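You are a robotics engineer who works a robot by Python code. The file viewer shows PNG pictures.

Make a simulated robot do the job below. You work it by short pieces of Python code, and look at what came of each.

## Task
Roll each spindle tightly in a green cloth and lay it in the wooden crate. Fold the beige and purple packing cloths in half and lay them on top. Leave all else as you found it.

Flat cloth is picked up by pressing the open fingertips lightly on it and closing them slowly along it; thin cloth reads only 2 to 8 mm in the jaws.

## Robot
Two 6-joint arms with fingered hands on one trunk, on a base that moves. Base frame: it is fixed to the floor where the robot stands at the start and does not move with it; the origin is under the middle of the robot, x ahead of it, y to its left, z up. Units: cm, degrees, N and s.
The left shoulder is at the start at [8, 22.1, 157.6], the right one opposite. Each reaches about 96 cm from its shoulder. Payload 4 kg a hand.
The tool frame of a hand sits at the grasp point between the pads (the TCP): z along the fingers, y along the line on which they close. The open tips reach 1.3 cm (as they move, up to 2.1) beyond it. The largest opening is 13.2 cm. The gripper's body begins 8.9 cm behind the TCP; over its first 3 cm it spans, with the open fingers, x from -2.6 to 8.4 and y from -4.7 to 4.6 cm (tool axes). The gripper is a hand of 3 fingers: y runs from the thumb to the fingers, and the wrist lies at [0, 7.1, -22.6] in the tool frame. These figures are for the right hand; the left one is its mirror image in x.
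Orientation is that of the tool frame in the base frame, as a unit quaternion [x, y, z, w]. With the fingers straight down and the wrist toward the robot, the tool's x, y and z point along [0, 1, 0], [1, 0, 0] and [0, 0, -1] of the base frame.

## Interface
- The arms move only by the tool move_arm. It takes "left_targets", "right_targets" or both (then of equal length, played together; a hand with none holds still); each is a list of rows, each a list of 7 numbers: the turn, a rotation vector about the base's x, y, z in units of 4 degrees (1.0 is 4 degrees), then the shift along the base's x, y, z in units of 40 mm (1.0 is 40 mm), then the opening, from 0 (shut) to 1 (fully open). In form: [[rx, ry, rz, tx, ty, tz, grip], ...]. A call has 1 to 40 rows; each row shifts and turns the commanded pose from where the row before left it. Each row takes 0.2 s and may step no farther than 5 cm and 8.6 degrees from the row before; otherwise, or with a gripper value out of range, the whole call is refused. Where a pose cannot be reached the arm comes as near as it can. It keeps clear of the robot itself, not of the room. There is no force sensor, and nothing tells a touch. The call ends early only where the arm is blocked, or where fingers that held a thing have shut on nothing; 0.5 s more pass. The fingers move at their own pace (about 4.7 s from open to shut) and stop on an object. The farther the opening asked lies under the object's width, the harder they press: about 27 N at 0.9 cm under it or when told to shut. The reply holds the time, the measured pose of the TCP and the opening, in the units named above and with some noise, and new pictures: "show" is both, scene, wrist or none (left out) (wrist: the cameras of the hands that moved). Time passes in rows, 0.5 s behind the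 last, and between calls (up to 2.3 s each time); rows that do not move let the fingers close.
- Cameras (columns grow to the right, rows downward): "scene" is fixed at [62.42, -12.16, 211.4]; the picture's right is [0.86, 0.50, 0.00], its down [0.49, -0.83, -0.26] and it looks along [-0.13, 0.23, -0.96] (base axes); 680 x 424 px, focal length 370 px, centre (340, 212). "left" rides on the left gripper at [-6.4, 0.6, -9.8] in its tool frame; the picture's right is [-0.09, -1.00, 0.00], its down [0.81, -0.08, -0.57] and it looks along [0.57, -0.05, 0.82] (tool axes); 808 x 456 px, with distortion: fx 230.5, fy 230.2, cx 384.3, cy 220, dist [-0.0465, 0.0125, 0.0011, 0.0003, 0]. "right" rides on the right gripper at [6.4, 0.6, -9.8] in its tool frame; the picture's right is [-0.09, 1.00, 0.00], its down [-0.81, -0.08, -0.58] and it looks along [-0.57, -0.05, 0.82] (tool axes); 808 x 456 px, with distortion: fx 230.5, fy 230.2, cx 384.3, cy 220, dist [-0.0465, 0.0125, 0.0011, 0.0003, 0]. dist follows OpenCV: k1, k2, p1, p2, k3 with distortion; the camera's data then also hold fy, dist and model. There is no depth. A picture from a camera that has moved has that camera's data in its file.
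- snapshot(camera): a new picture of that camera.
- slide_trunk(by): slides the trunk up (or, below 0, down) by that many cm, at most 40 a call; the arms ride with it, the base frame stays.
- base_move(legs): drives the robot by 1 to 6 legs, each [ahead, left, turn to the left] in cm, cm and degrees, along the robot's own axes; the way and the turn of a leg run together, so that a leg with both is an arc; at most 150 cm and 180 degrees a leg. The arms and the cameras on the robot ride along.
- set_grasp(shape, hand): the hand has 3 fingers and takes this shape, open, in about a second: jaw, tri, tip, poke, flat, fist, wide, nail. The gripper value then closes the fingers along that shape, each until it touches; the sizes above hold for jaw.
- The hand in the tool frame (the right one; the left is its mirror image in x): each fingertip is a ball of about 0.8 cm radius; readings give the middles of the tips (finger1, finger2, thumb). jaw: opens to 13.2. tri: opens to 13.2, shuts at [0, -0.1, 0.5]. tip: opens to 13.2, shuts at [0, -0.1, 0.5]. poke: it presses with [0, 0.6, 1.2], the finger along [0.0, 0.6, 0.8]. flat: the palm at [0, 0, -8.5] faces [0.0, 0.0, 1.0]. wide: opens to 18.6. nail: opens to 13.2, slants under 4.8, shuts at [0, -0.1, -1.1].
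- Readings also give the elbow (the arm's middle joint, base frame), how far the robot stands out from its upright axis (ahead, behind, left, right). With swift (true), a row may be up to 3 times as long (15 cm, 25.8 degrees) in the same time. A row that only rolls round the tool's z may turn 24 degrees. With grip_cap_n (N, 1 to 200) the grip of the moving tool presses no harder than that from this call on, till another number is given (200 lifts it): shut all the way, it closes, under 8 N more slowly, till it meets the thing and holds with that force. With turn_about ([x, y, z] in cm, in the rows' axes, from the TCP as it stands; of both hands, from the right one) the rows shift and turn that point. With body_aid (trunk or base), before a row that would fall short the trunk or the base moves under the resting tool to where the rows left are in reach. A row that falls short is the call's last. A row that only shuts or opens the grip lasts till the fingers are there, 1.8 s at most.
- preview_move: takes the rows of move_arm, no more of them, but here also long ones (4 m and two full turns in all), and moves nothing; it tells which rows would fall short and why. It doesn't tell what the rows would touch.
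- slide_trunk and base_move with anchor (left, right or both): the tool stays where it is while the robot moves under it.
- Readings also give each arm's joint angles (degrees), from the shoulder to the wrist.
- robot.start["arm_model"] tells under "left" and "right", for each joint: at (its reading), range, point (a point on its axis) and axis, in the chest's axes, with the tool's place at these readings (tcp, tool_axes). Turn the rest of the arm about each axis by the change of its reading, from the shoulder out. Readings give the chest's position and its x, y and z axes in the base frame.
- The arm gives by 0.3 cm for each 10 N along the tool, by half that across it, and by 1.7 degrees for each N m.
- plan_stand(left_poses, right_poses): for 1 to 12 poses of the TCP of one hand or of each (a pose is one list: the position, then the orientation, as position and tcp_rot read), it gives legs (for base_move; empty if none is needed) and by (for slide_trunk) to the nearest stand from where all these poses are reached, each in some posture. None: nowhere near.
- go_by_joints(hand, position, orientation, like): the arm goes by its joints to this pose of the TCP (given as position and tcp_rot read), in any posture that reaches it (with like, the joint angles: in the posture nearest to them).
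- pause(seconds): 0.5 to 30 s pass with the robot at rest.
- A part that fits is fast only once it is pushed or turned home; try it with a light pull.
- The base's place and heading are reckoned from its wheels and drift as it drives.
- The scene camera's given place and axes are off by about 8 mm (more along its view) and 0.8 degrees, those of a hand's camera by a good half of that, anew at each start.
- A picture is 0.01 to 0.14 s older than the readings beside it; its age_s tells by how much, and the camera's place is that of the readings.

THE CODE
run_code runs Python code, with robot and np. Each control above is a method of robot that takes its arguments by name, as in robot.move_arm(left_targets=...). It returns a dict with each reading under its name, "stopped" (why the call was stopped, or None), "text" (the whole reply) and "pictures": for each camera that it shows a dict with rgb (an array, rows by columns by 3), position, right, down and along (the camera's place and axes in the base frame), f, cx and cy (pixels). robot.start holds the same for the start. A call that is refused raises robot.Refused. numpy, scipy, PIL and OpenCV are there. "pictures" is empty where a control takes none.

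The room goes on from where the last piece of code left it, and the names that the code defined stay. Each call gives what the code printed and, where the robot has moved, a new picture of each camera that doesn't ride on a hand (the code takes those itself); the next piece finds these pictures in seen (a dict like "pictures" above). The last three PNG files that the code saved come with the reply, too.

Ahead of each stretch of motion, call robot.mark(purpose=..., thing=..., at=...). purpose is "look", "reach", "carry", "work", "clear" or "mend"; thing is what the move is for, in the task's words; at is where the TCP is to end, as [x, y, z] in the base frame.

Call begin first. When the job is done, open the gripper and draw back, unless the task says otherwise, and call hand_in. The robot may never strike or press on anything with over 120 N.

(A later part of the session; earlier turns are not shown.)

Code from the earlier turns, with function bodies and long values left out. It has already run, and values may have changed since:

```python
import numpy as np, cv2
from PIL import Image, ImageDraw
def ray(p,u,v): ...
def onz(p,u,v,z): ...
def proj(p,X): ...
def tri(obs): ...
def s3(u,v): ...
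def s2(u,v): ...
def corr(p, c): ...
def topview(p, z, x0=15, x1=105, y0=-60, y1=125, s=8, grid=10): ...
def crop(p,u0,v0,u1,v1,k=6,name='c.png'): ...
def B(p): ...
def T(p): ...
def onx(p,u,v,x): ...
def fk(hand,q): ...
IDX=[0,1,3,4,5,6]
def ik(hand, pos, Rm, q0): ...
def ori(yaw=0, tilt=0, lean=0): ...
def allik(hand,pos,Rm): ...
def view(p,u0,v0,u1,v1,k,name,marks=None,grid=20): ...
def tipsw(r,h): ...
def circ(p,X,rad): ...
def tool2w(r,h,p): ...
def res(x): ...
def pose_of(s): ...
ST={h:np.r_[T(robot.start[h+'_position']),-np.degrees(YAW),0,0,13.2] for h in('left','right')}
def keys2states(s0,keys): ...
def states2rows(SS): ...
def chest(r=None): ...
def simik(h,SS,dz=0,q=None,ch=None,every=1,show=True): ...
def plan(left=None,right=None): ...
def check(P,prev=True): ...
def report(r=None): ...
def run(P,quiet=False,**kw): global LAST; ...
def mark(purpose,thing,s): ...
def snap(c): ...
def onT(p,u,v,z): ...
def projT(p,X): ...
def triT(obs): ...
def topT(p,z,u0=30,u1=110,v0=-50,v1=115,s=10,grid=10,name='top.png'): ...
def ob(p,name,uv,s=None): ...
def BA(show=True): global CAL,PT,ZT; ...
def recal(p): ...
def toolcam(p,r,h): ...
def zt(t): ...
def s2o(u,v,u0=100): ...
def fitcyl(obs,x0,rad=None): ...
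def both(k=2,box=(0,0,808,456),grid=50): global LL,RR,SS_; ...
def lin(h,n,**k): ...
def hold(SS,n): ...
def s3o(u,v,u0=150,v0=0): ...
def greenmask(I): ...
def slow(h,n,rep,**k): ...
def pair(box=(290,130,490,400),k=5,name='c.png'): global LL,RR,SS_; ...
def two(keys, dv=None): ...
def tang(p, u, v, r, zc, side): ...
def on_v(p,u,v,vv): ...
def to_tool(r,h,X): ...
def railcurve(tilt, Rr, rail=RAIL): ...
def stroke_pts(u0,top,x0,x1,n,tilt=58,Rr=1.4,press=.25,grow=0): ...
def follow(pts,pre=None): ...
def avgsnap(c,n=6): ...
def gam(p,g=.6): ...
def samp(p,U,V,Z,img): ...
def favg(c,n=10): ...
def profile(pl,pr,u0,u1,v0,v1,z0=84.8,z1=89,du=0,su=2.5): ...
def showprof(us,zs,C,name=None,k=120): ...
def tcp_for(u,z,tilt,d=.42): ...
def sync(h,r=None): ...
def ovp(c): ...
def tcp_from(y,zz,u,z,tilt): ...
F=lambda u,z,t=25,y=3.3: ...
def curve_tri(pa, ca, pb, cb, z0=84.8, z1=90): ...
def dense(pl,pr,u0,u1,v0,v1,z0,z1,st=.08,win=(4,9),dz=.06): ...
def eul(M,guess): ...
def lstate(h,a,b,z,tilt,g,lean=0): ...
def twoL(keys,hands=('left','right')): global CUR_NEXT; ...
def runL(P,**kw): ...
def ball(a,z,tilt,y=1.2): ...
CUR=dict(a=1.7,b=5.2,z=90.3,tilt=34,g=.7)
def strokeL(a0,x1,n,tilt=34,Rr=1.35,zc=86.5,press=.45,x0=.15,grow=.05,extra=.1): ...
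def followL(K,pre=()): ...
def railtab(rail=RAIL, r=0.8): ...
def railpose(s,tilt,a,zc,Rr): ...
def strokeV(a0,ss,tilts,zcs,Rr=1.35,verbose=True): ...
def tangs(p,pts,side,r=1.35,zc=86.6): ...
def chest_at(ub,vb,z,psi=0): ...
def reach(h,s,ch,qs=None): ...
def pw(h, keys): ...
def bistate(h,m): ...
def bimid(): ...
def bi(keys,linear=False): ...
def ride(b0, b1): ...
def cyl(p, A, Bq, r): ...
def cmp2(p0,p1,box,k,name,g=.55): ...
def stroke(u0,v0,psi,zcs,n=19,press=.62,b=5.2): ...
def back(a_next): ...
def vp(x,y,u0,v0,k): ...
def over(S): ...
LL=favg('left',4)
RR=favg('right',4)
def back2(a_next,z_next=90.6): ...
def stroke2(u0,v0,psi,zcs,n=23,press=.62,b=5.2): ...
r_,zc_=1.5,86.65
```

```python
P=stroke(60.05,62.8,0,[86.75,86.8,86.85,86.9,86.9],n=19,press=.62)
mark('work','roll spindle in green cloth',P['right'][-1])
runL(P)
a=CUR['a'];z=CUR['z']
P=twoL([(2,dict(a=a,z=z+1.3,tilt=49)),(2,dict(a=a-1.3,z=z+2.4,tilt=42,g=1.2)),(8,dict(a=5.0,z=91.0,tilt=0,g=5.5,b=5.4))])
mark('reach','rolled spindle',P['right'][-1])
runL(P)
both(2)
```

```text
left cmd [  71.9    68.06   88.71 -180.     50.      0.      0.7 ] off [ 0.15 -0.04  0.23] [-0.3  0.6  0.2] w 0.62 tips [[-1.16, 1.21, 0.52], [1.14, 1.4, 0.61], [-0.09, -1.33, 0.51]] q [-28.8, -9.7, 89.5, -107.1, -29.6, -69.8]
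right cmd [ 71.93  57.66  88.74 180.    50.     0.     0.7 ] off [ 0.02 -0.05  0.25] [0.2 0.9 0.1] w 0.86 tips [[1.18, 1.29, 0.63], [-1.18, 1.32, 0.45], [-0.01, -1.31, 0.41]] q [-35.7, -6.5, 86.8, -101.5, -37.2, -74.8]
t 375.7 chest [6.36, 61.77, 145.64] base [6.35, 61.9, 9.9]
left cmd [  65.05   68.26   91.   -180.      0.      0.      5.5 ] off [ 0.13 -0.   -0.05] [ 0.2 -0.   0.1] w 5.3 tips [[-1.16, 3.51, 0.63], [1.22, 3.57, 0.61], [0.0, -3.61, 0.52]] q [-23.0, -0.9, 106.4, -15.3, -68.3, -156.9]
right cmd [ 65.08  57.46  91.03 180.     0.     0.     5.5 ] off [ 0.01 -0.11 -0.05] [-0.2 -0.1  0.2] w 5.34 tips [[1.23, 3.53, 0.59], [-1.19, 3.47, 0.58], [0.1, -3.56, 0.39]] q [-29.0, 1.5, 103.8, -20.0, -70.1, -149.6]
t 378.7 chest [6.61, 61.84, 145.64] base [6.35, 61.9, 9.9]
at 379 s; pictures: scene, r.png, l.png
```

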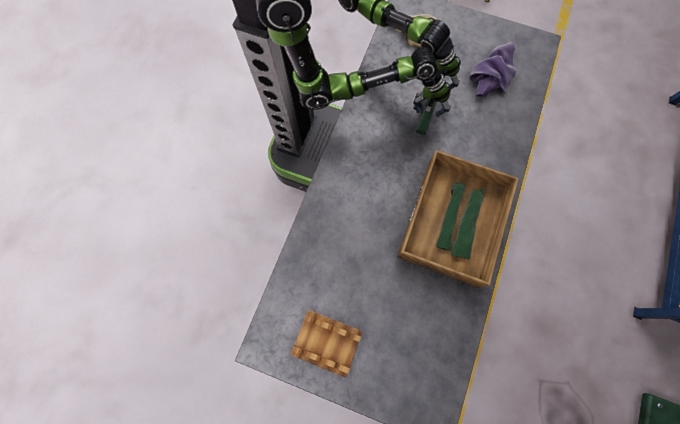

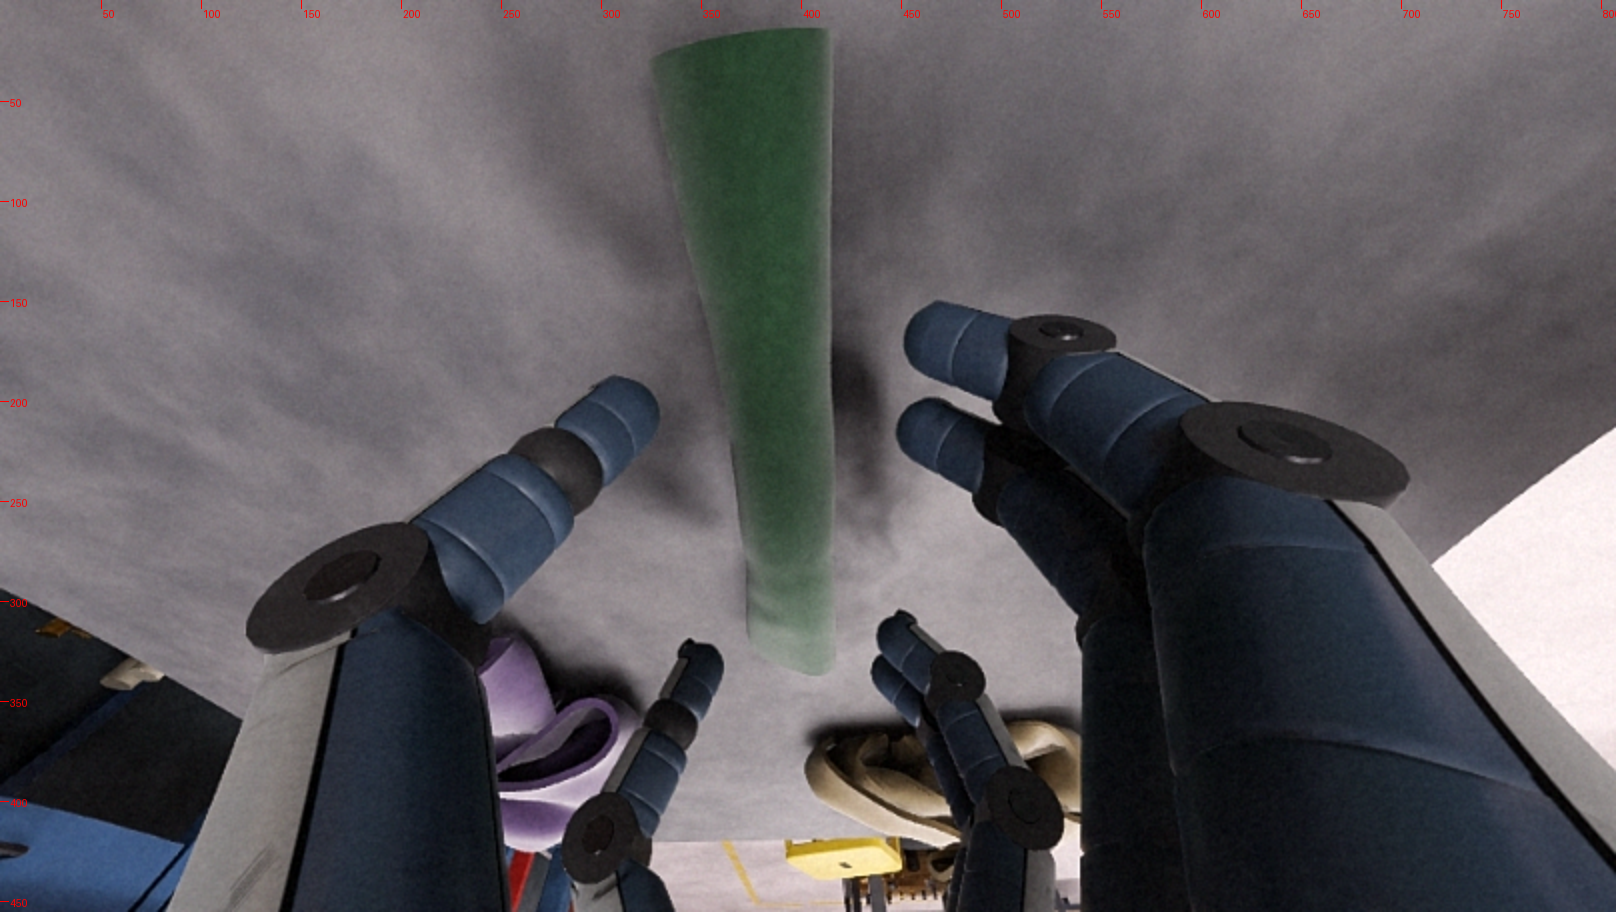

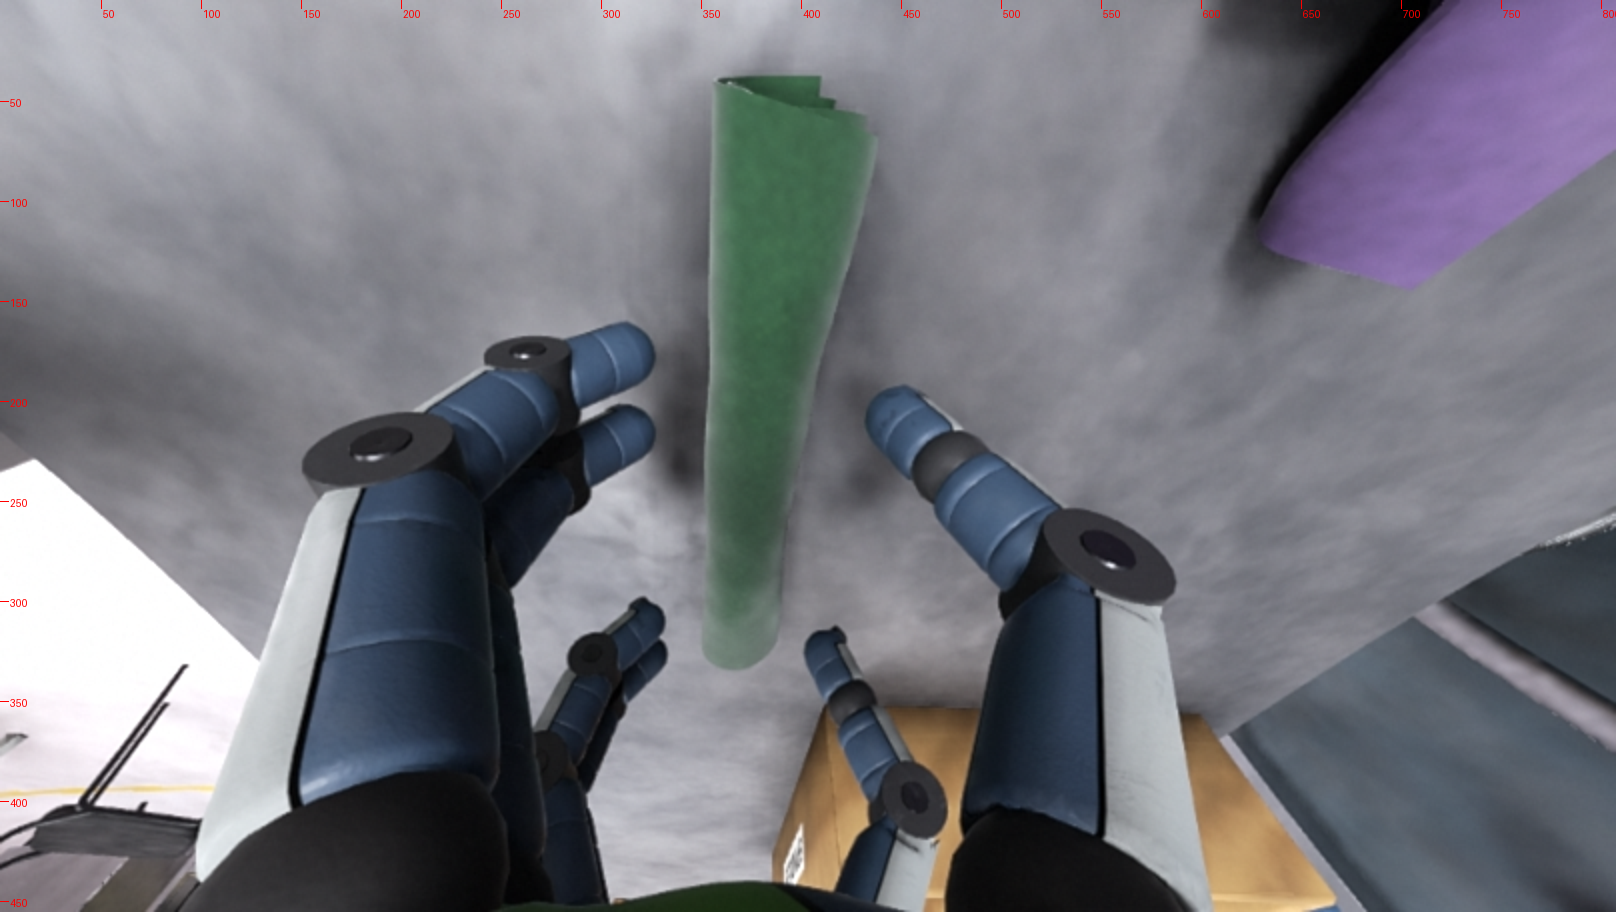

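```python
KEEP={'L3':LL,'R3':RR}
r,zc=1.6,86.75
tangs(LL,[(713,85),(709,220),(708,350),(704,480),(703,580),(702,645)],-1,r,zc)
tangs(LL,[(878,140),(858,240),(824,350),(797,480),(782,580),(777,640)],1,r,zc)
tangs(RR,[(833,35),(831,180),(831,320),(833,460),(834,560),(836,655)],-1,r,zc)
tangs(RR,[(652,65),(680,200),(710,320),(735,450),(748,560),(748,630)],1,r,zc)
print(onT(LL,*s2(780,76),85.4),onT(LL,*s2(780,103),87.5),onT(RR,*s2(750,33),87.5))
for vb in (24,28,32,36,40,44,48):
  for ub in (15.8,):
    ch=chest_at(ub,vb,145.63);o=[]
    for h in('left','right'):
        for z in (87.5,100):
            q,e=reach(h,bistate(h,[79.5,23.6,z,0,0,5.4,1]),ch);o.append((round(e,2),q[IDX].round().astype(int).tolist()))
    print(vb,ub,o)
```

```text
[(65.1, 74.9), (65.09, 71.8), (65.15, 68.0), (65.11, 62.6), (65.14, 56.5), (65.14, 51.1)]
[(66.08, 74.1), (66.05, 71.8), (65.64, 68.4), (65.49, 63.0), (65.59, 57.0), (65.88, 52.1)]
[(65.2, 50.7), (65.28, 53.4), (65.32, 56.9), (65.29, 61.9), (65.27, 67.0), (65.17, 74.1)]
[(65.89, 50.8), (65.78, 53.5), (65.52, 56.6), (65.39, 61.1), (65.56, 66.6), (66.1, 71.3)]
[65.10460621 75.30556404 85.4       ] [65.12570955 74.64618723 87.5       ] [65.32260588 50.5586121  87.5       ]
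24 15.8 [(0.0, [-19, 22, 70, -15, -55, -156]), (0.0, [-19, 24, 88, -13, -74, -162]), (0.0, [-18, 22, 71, -14, -55, -157]), (0.0, [-18, 24, 89, -12, -74, -162])]
28 15.8 [(0.0, [-23, 25, 66, -18, -55, -151]), (0.0, [-23, 26, 85, -15, -74, -157]), (0.0, [-14, 20, 74, -11, -55, -163]), (0.0, [-14, 22, 91, -9, -75, -167])]
32 15.8 [(0.0, [-27, 28, 61, -21, -54, -146]), (0.0, [-27, 29, 80, -18, -73, -153]), (0.0, [-10, 18, 76, -8, -55, -168]), (0.0, [-10, 21, 93, -6, -75, -171])]
36 15.8 [(0.0, [-31, 32, 54, -24, -53, -141]), (0.0, [-31, 32, 75, -20, -73, -149]), (0.37, [-5, 17, 77, -6, -55, -172]), (0.87, [-6, 20, 94, -6, -75, -172])]
40 15.8 [(0.0, [-34, 37, 45, -27, -51, -135]), (0.0, [-34, 36, 69, -22, -71, -145]), (1.48, [-2, 17, 78, -7, -55, -172]), (2.04, [-2, 20, 95, -6, -74, -172])]
44 15.8 [(0.0, [-37, 45, 31, -32, -47, -127]), (0.0, [-37, 40, 61, -24, -69, -141]), (2.59, [1, 17, 77, -8, -54, -172]), (3.2, [2, 20, 95, -6, -74, -172])]
48 15.8 [(0.81, [-40, 55, 12, -40, -39, -115]), (0.0, [-40, 46, 51, -27, -66, -136]), (3.68, [4, 17, 76, -9, -53, -172]), (4.35, [5, 20, 94, -6, -73, -172])]
at 379 s; pictures: none, as the robot has not moved
```

```python
P=bi([(5,dict(u=65.33,v=62.85,z=87.2,psi=0.2,tilt=-1.5,b=5.4)),(3,dict(z=86.3))])
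mark('reach','rolled spindle',P['right'][-1])
run(P,quiet=True)
P=bi([(11,dict(z=85.95,g=1.0)),(2,dict())],linear=True)
run(P)
mark('carry','rolled spindle',[79.5,18.2,87.45])
P=bi([(2,dict(z=86.7)),(3,dict(z=89.0))])
run(P)
pair((270,10,520,400),4)
```

```text
left cmd [  65.31   68.25   85.95 -179.8    -1.5    -0.01    1.  ] off [ 0.19 -0.04  0.34] [-0.1 -0.1 -0.1] w 3.0 tips [[-1.25, 2.06, 0.41], [1.16, 2.2, 0.39], [0.0, -1.87, 0.17]] q [-22.5, -0.1, 98.0, -15.1, -62.0, -155.5]
right cmd [ 65.35  57.45  85.95 180.2   -1.5   -0.01   1.  ] off [ 0.11 -0.1   0.32] [-0.2 -0.   0. ] w 2.96 tips [[1.24, 1.95, 0.41], [-1.14, 2.01, 0.44], [0.0, -1.87, 0.21]] q [-28.2, 2.4, 95.1, -19.7, -64.0, -147.9]
t 385.3 chest [6.47, 61.82, 145.64] base [6.35, 61.9, 9.9]
left cmd [  65.31   68.25   89.   -179.8    -1.5    -0.01    1.  ] off [ 0.11 -0.06 -0.03] [ 0.1 -0.  -0.1] w 2.89 tips [[-1.15, 2.12, 0.55], [1.21, 2.19, 0.49], [-0.01, -1.82, 0.18]] q [-22.7, -0.1, 102.6, -14.8, -66.7, -156.7]
right cmd [ 65.35  57.45  89.   180.2   -1.5   -0.01   1.  ] off [ 0.04 -0.14 -0.03] [-0.2  0.1 -0. ] w 2.89 tips [[1.24, 1.95, 0.41], [-1.14, 2.01, 0.44], [0.05, -1.74, 0.16]] q [-28.3, 2.4, 99.8, -19.1, -68.5, -149.5]
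t 386.9 chest [6.69, 61.86, 145.63] base [6.35, 61.9, 9.9]
at 387 s; pictures: scene, c.png
```

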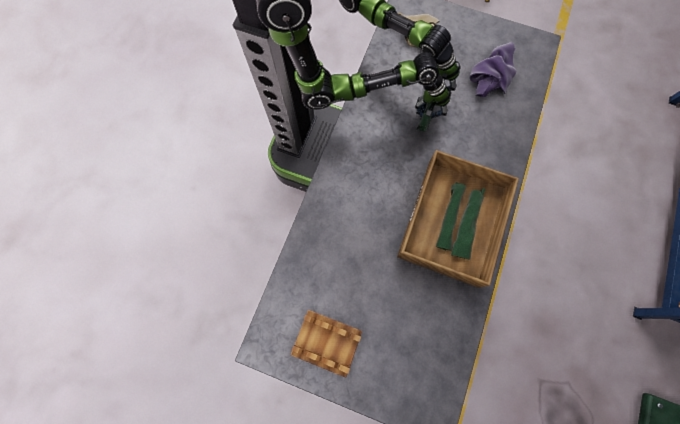

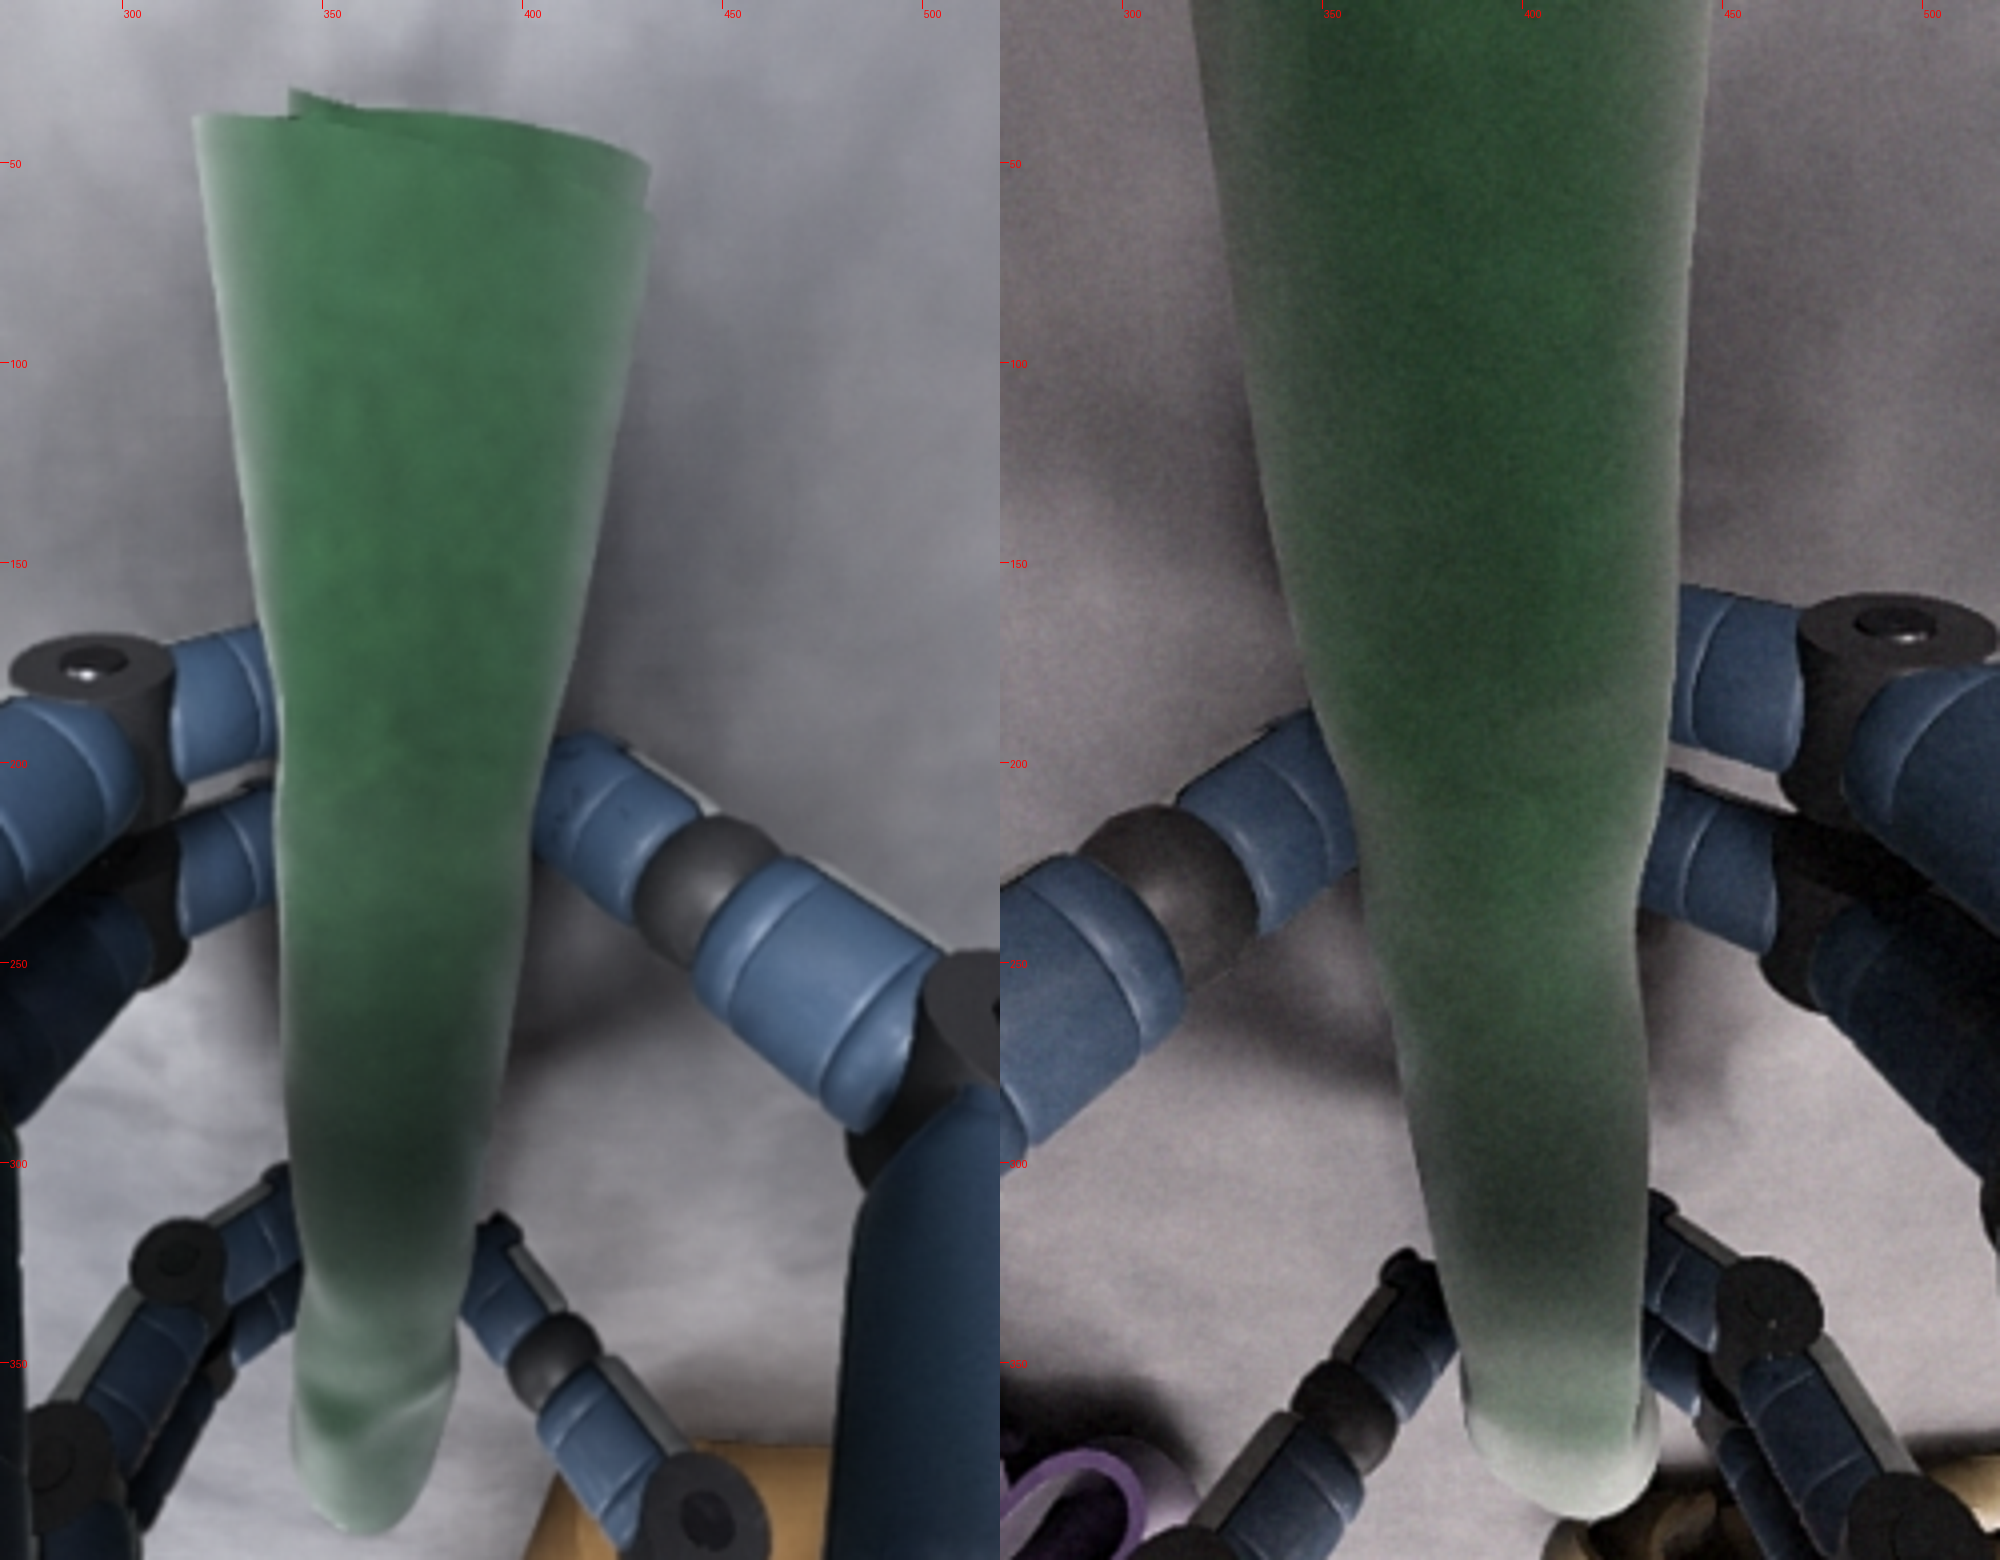

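```python
P=bi([(7,dict(z=99.5,u=66))]);run(P)
LAST=robot.base_move(legs=[[-0.3,-29.2,-0.7]])
for h in('left','right'):
    g=ST[h][6];sync(h);ST[h][6]=g
report()
print(T(np.r_[LAST['robot x, y, heading'][:2],0]),bimid())
both(2)
```

```text
left cmd [  65.98   68.25   99.5  -179.8    -1.5    -0.01    1.  ] off [ 0.19 -0.03 -0.04] [ 0.1 -0.  -0.1] w 2.85 tips [[-1.15, 2.12, 0.55], [1.19, 2.24, 0.5], [-0.01, -1.82, 0.18]] q [-22.3, 5.0, 114.8, -13.4, -83.4, -161.4]
right cmd [ 66.02  57.45  99.5  180.2   -1.5   -0.01   1.  ] off [ 0.02 -0.1  -0.06] [-0.2  0.1 -0. ] w 2.89 tips [[1.24, 1.95, 0.41], [-1.14, 2.01, 0.44], [0.05, -1.74, 0.16]] q [-27.9, 7.2, 112.1, -17.6, -84.6, -155.3]
t 389.5 chest [6.72, 61.86, 145.63] base [6.35, 61.9, 9.9]
left cmd [  66.1    39.13   99.48 -180.25   -1.45    0.12    1.  ] off [ 0. -0.  0.] [-0.  0.  0.] w 2.77 tips [[-1.24, 1.99, 0.54], [1.19, 2.16, 0.45], [0.0, -1.71, 0.13]] q [-22.3, 4.9, 114.9, -13.4, -83.4, -161.4]
right cmd [ 65.9   28.25  99.45 179.91  -1.48  -0.21   1.  ] off [0. 0. 0.] [-0. -0. -0.] w 2.89 tips [[1.24, 1.95, 0.41], [-1.14, 2.01, 0.44], [0.05, -1.74, 0.16]] q [-28.0, 7.1, 112.2, -17.7, -84.6, -155.3]
t 392.0 chest [11.07, 33.31, 145.63] base [10.54, 33.18, 9.3]
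[15.5191983  31.16341579  0.        ] [65.99847733 33.68731944 99.465      -1.03266069 -1.47533293  5.44056063  1.        ]
at 392 s; pictures: scene, r.png, l.png
```

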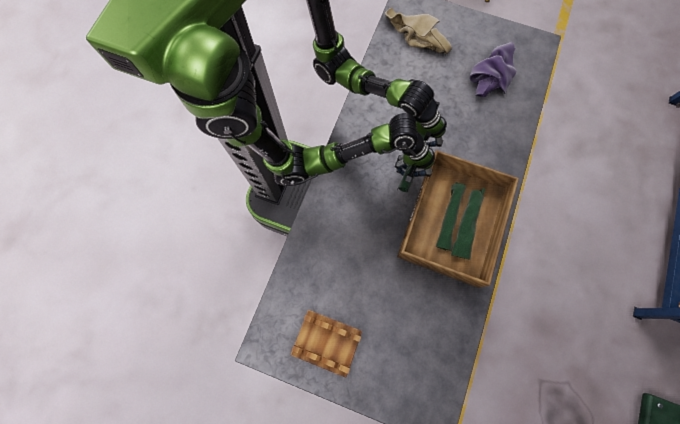

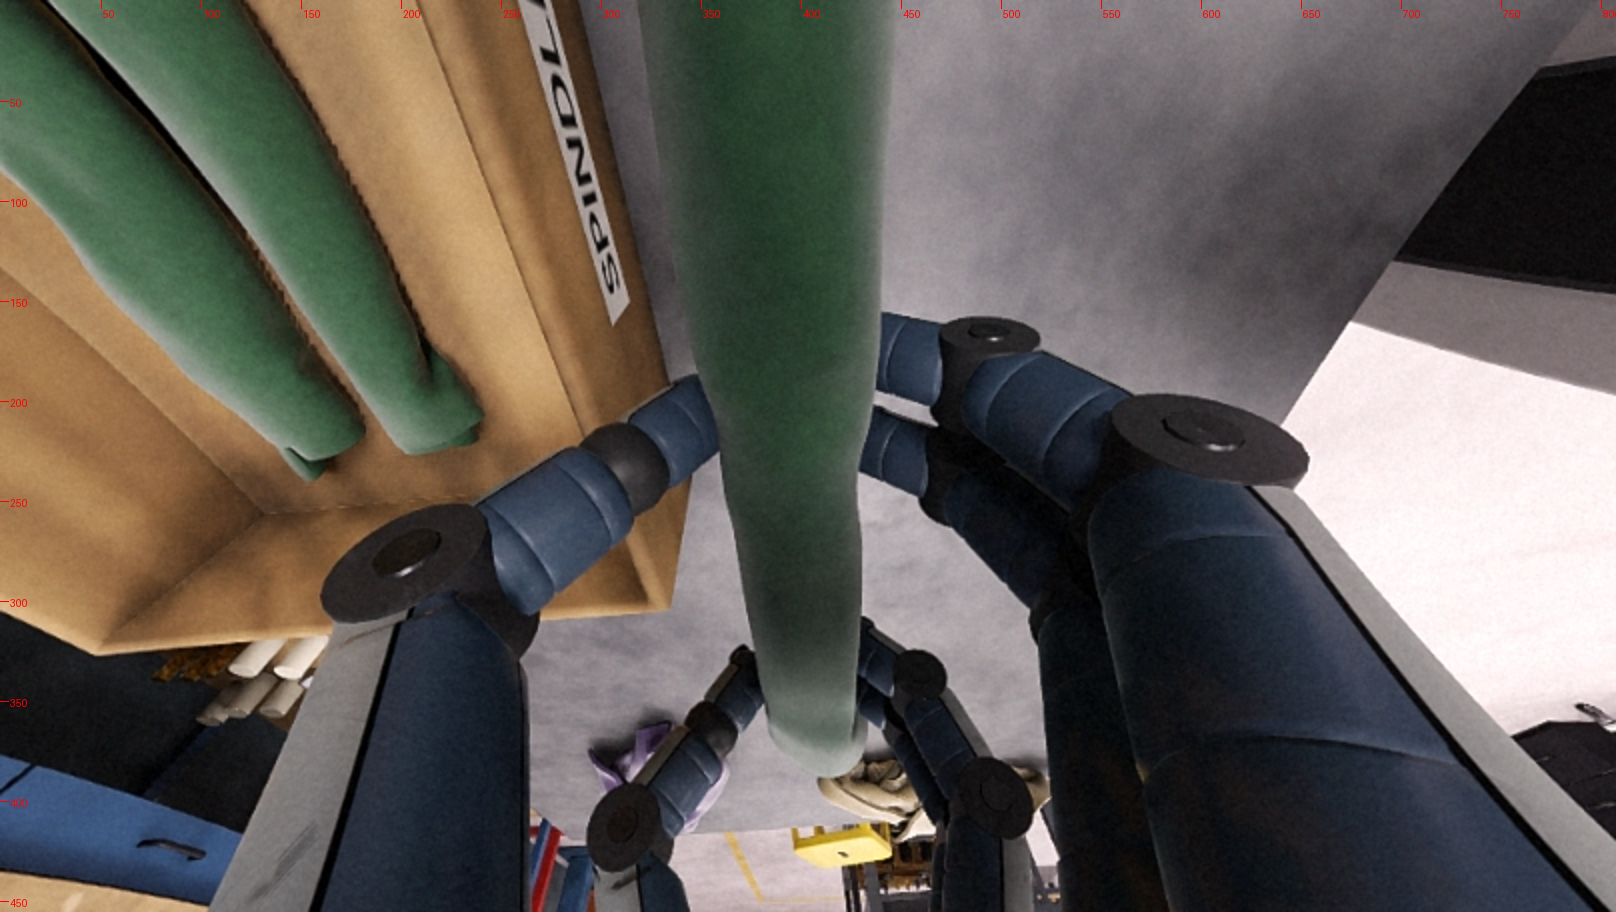

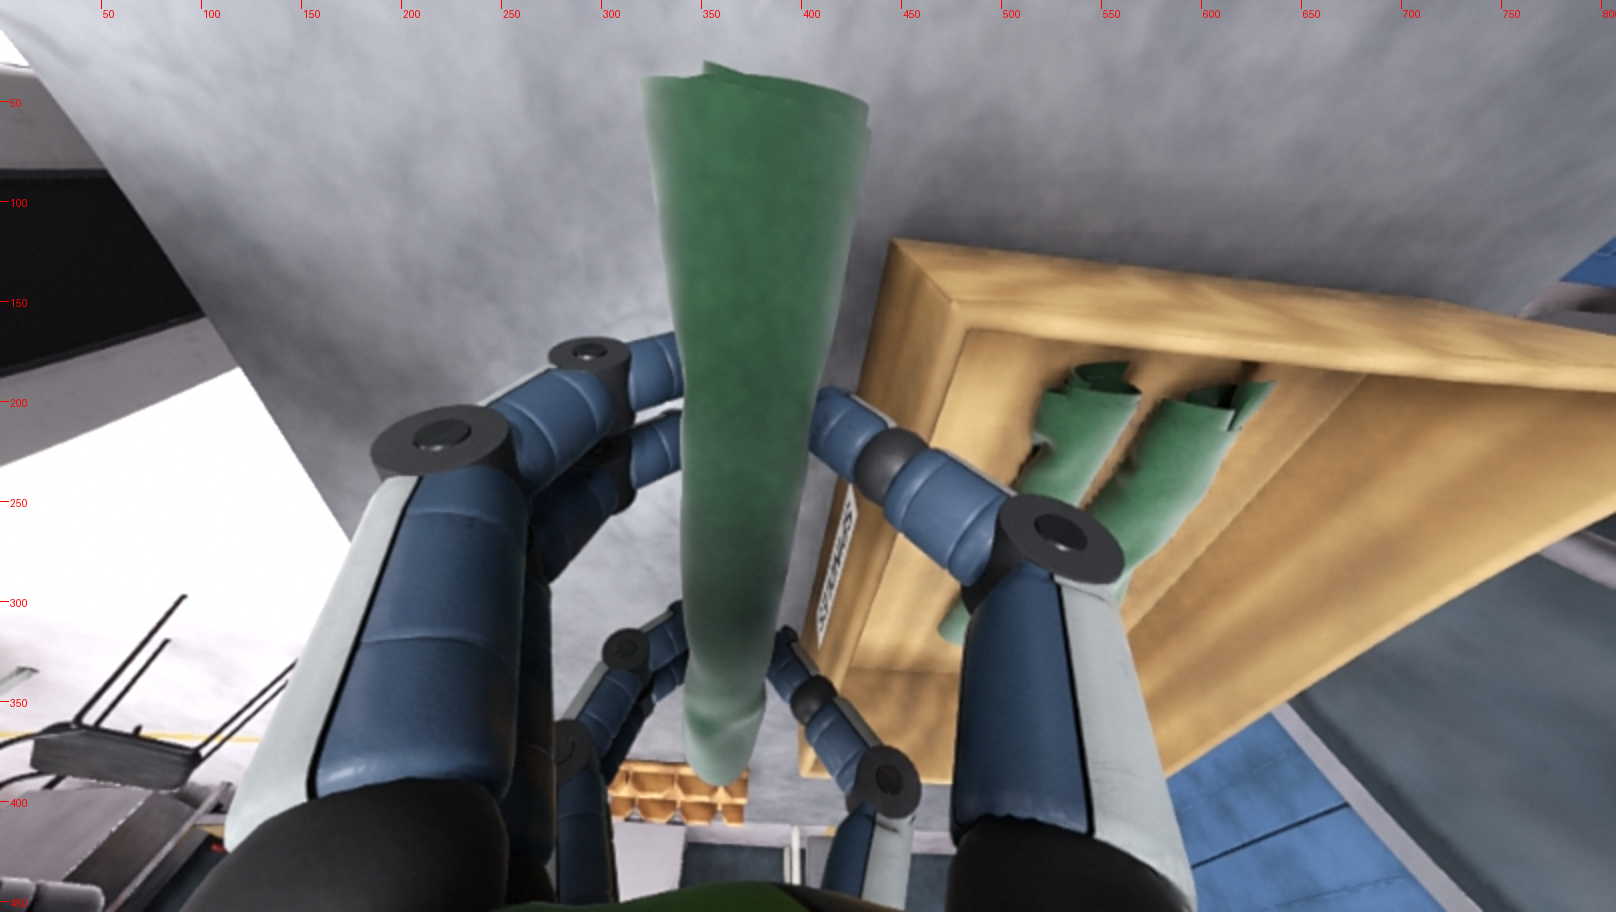

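```python
ST['left'][:3]-=[.04,-.03,-.04];ST['right'][:3]-=[-.08,-.1,-.06]
for h in ST: ST[h][5]=0
print(triT([(LL,*s2(953,300)),(RR,*s2(670,608))]),onT(LL,*s2(968,328),95),onT(LL,*s2(890,238),85),onT(RR,*s2(640,570),95),onT(RR,*s2(420,5),95),onT(LL,*s2(812,766),95))
print('roll2 near',[onT(RR,*s2(*q),87.3)[:2].round(1) for q in [(245,5),(340,160),(395,290),(427,340),(483,412)]])
S_=favg('scene',4);topT(S_,87,66,106,-2,48,20,5,'top.png')
```

```text
(array([71.91, 41.08, 94.77]), [0.04, 0.04]) [72.53680165 40.32173663 95.        ] [71.84212353 41.00567493 85.        ] [72.53015807 38.04318915 95.        ] [72.72363584 20.24579211 95.        ] [72.65405839  5.48276386 95.        ]
roll2 near [array([82.3, 18.1]), array([81.9, 22.4]), array([82.5, 27.4]), array([82.3, 29.8]), array([81.3, 33.9])]
at 392 s; pictures: top.png
```

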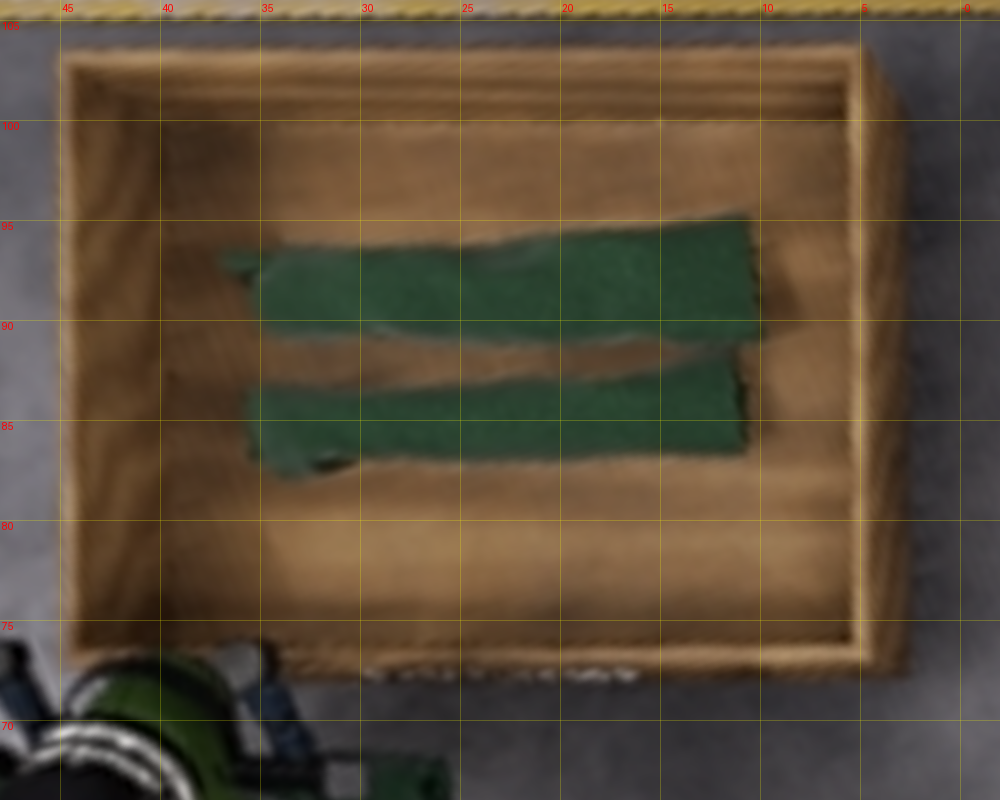

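```python
keys=[(6,dict(u=75,v=26.5,z=100.3,psi=0,tilt=0,b=5.4)),(4,dict(u=79.2,v=23.8,z=96.5)),(5,dict(u=79.3,z=90.0)),(4,dict(z=87.45))]
P=bi(keys);ok=check(P)
mark('carry','rolled spindle',P['right'][-1])
run(P)
both(2)
```

```text
left 19 rows, max turn 0.4, max shift 2.6
left ik err max 0.00 at 1 min [ -27.    5.   63.  -20.  -83. -162.] max [ -22.   27.  114.  -13.  -55. -147.] step [1. 3. 5. 1. 3. 1.] end [ -27.   27.   63.  -20.  -55. -147.]
right 19 rows, max turn 0.4, max shift 2.6
right ik err max 0.00 at 8 min [ -28.    8.   77.  -17.  -84. -169.] max [ -10.   19.  111.   -7.  -55. -155.] step [3. 2. 3. 2. 3. 3.] end [ -10.   17.   77.   -8.  -55. -167.]
every row is in reach
left fingertips at the last pose, as now bent (base frame): [[71.7, 42.0, 87.0], [71.8, 39.6, 87.0], [75.5, 41.4, 87.4]]
right fingertips at the last pose, as now bent (base frame): [[73.7, 28.9, 87.0], [73.3, 31.2, 87.0], [77.3, 30.6, 87.2]]
left cmd [  79.3    29.2    87.45 -180.      0.      0.      1.  ] off [-0.04  0.04  0.  ] [ 0.   0.  -0.1] w 2.77 tips [[-1.24, 1.99, 0.54], [1.19, 2.16, 0.45], [0.0, -1.71, 0.13]] q [-27.1, 25.9, 64.8, -20.5, -55.4, -147.1]
right cmd [ 79.3   18.4   87.45 180.     0.     0.     1.  ] off [-0.08 -0.04 -0.05] [-0.1  0.1 -0.1] w 2.85 tips [[1.24, 1.95, 0.41], [-1.14, 2.01, 0.44], [0.05, -1.74, 0.16]] q [-10.2, 16.6, 78.7, -8.5, -56.0, -167.0]
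t 397.4 chest [11.2, 33.41, 145.63] base [10.54, 33.18, 9.3]
at 398 s; pictures: scene, r.png, l.png
```

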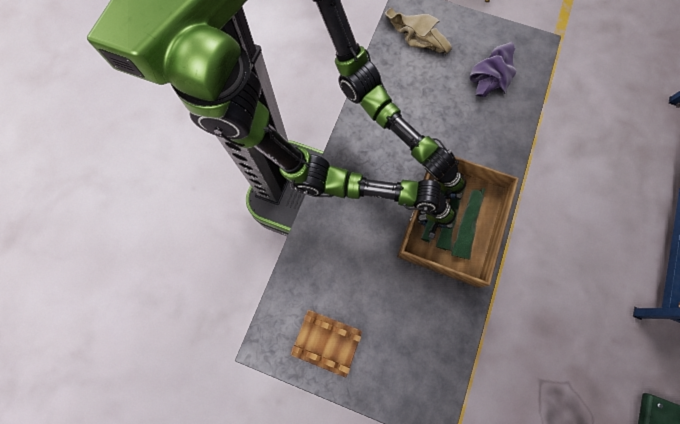

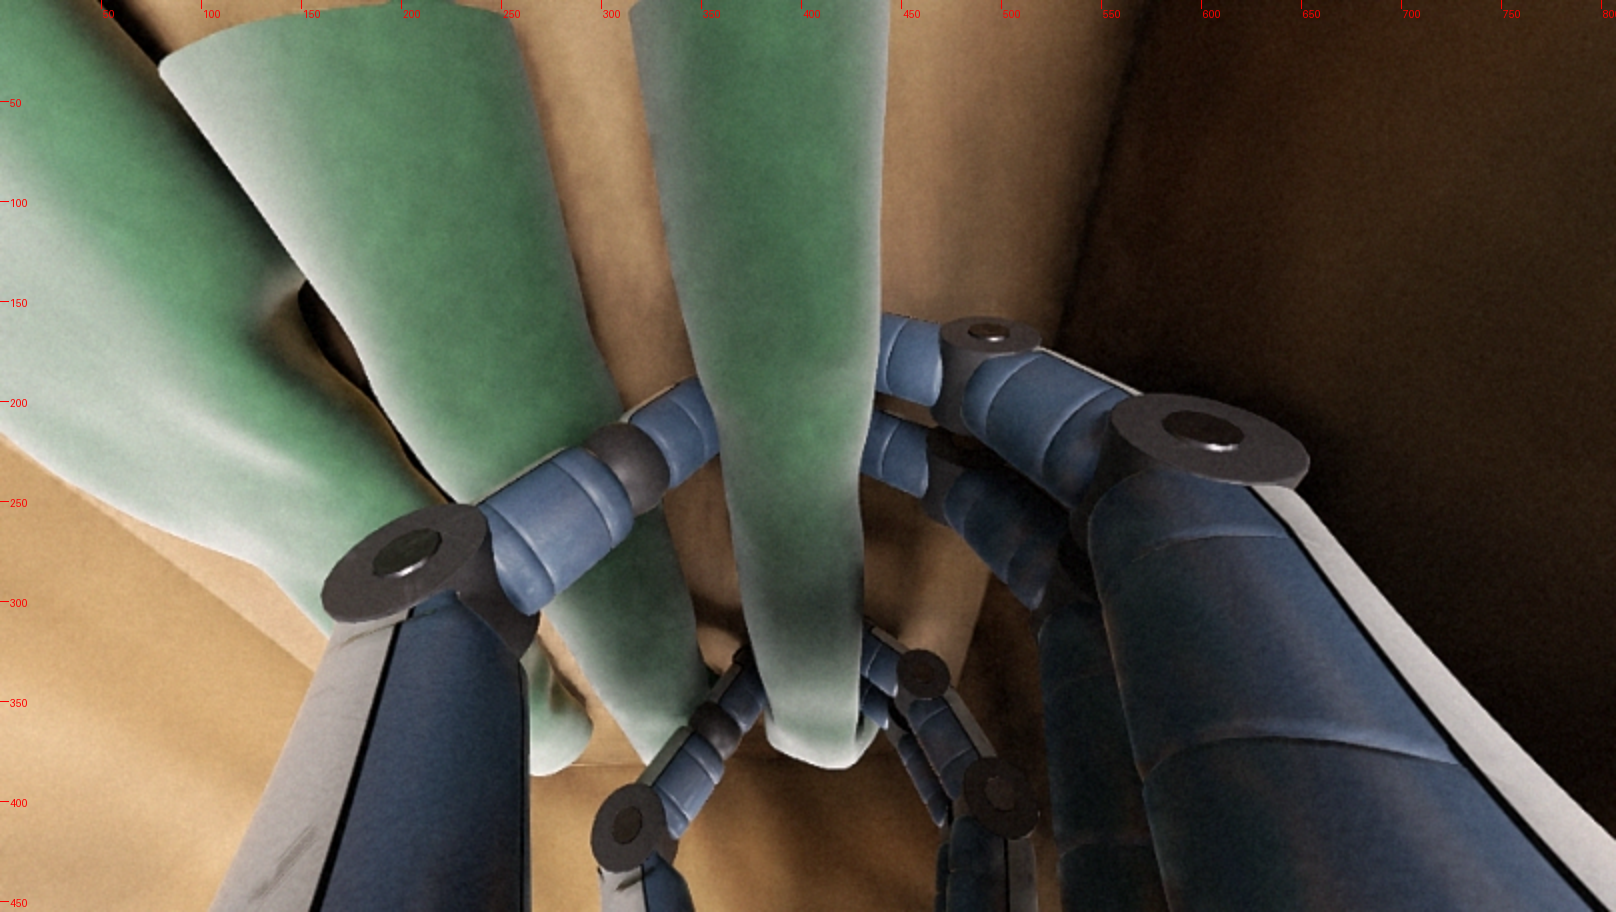

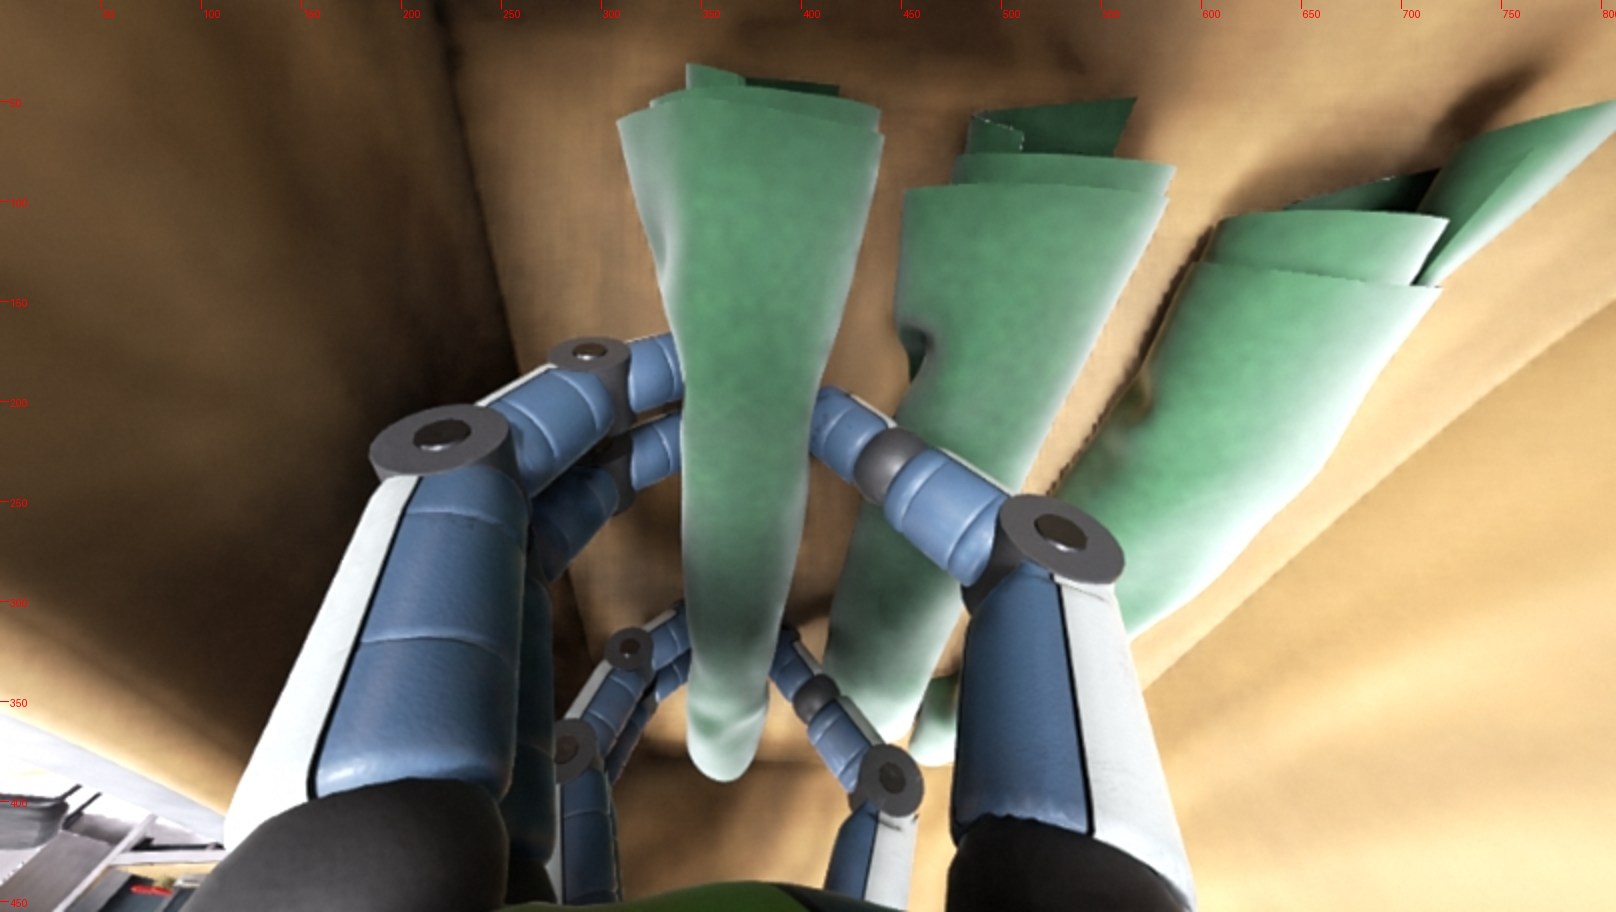

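```python
mark('clear','rolled spindle',[79.3,18.4,96])
P=bi([(2,dict(z=87.2)),(2,dict(g=2.8)),(2,dict(g=3.6)),(3,dict(g=4.8,z=87.5))],linear=True)
run(P)
pair((200,10,600,400),2)
S_=favg('scene',10)
def crop(p,u0,v0,u1,v1,k):
    return Image.fromarray(p['rgb'][v0:v1,u0:u1]).resize(((u1-u0)*k,(v1-v0)*k),Image.LANCZOS)
KEEP['S']=S_
topT(S_,88,30,100,68,108,25,5,'top.png')
```

```text
left cmd [  79.3   29.2   87.5 -180.     0.     0.     4.8] off [-0.07  0.09 -0.01] [ 0.   0.  -0.1] w 5.03 tips [[-1.17, 3.21, 0.6], [1.16, 3.25, 0.5], [0.08, -3.64, 0.36]] q [-27.1, 25.9, 64.9, -20.4, -55.4, -147.3]
right cmd [ 79.3  18.4  87.5 180.    0.    0.    4.8] off [-0.08 -0.01 -0.07] [-0.1  0.1 -0.1] w 4.52 tips [[1.21, 3.04, 0.5], [-1.27, 2.97, 0.51], [-0.04, -2.96, 0.39]] q [-10.3, 16.7, 78.6, -8.5, -56.0, -166.9]
t 400.3 chest [11.14, 33.41, 145.63] base [10.54, 33.18, 9.3]
at 400 s; pictures: scene, c.png, top.png
```

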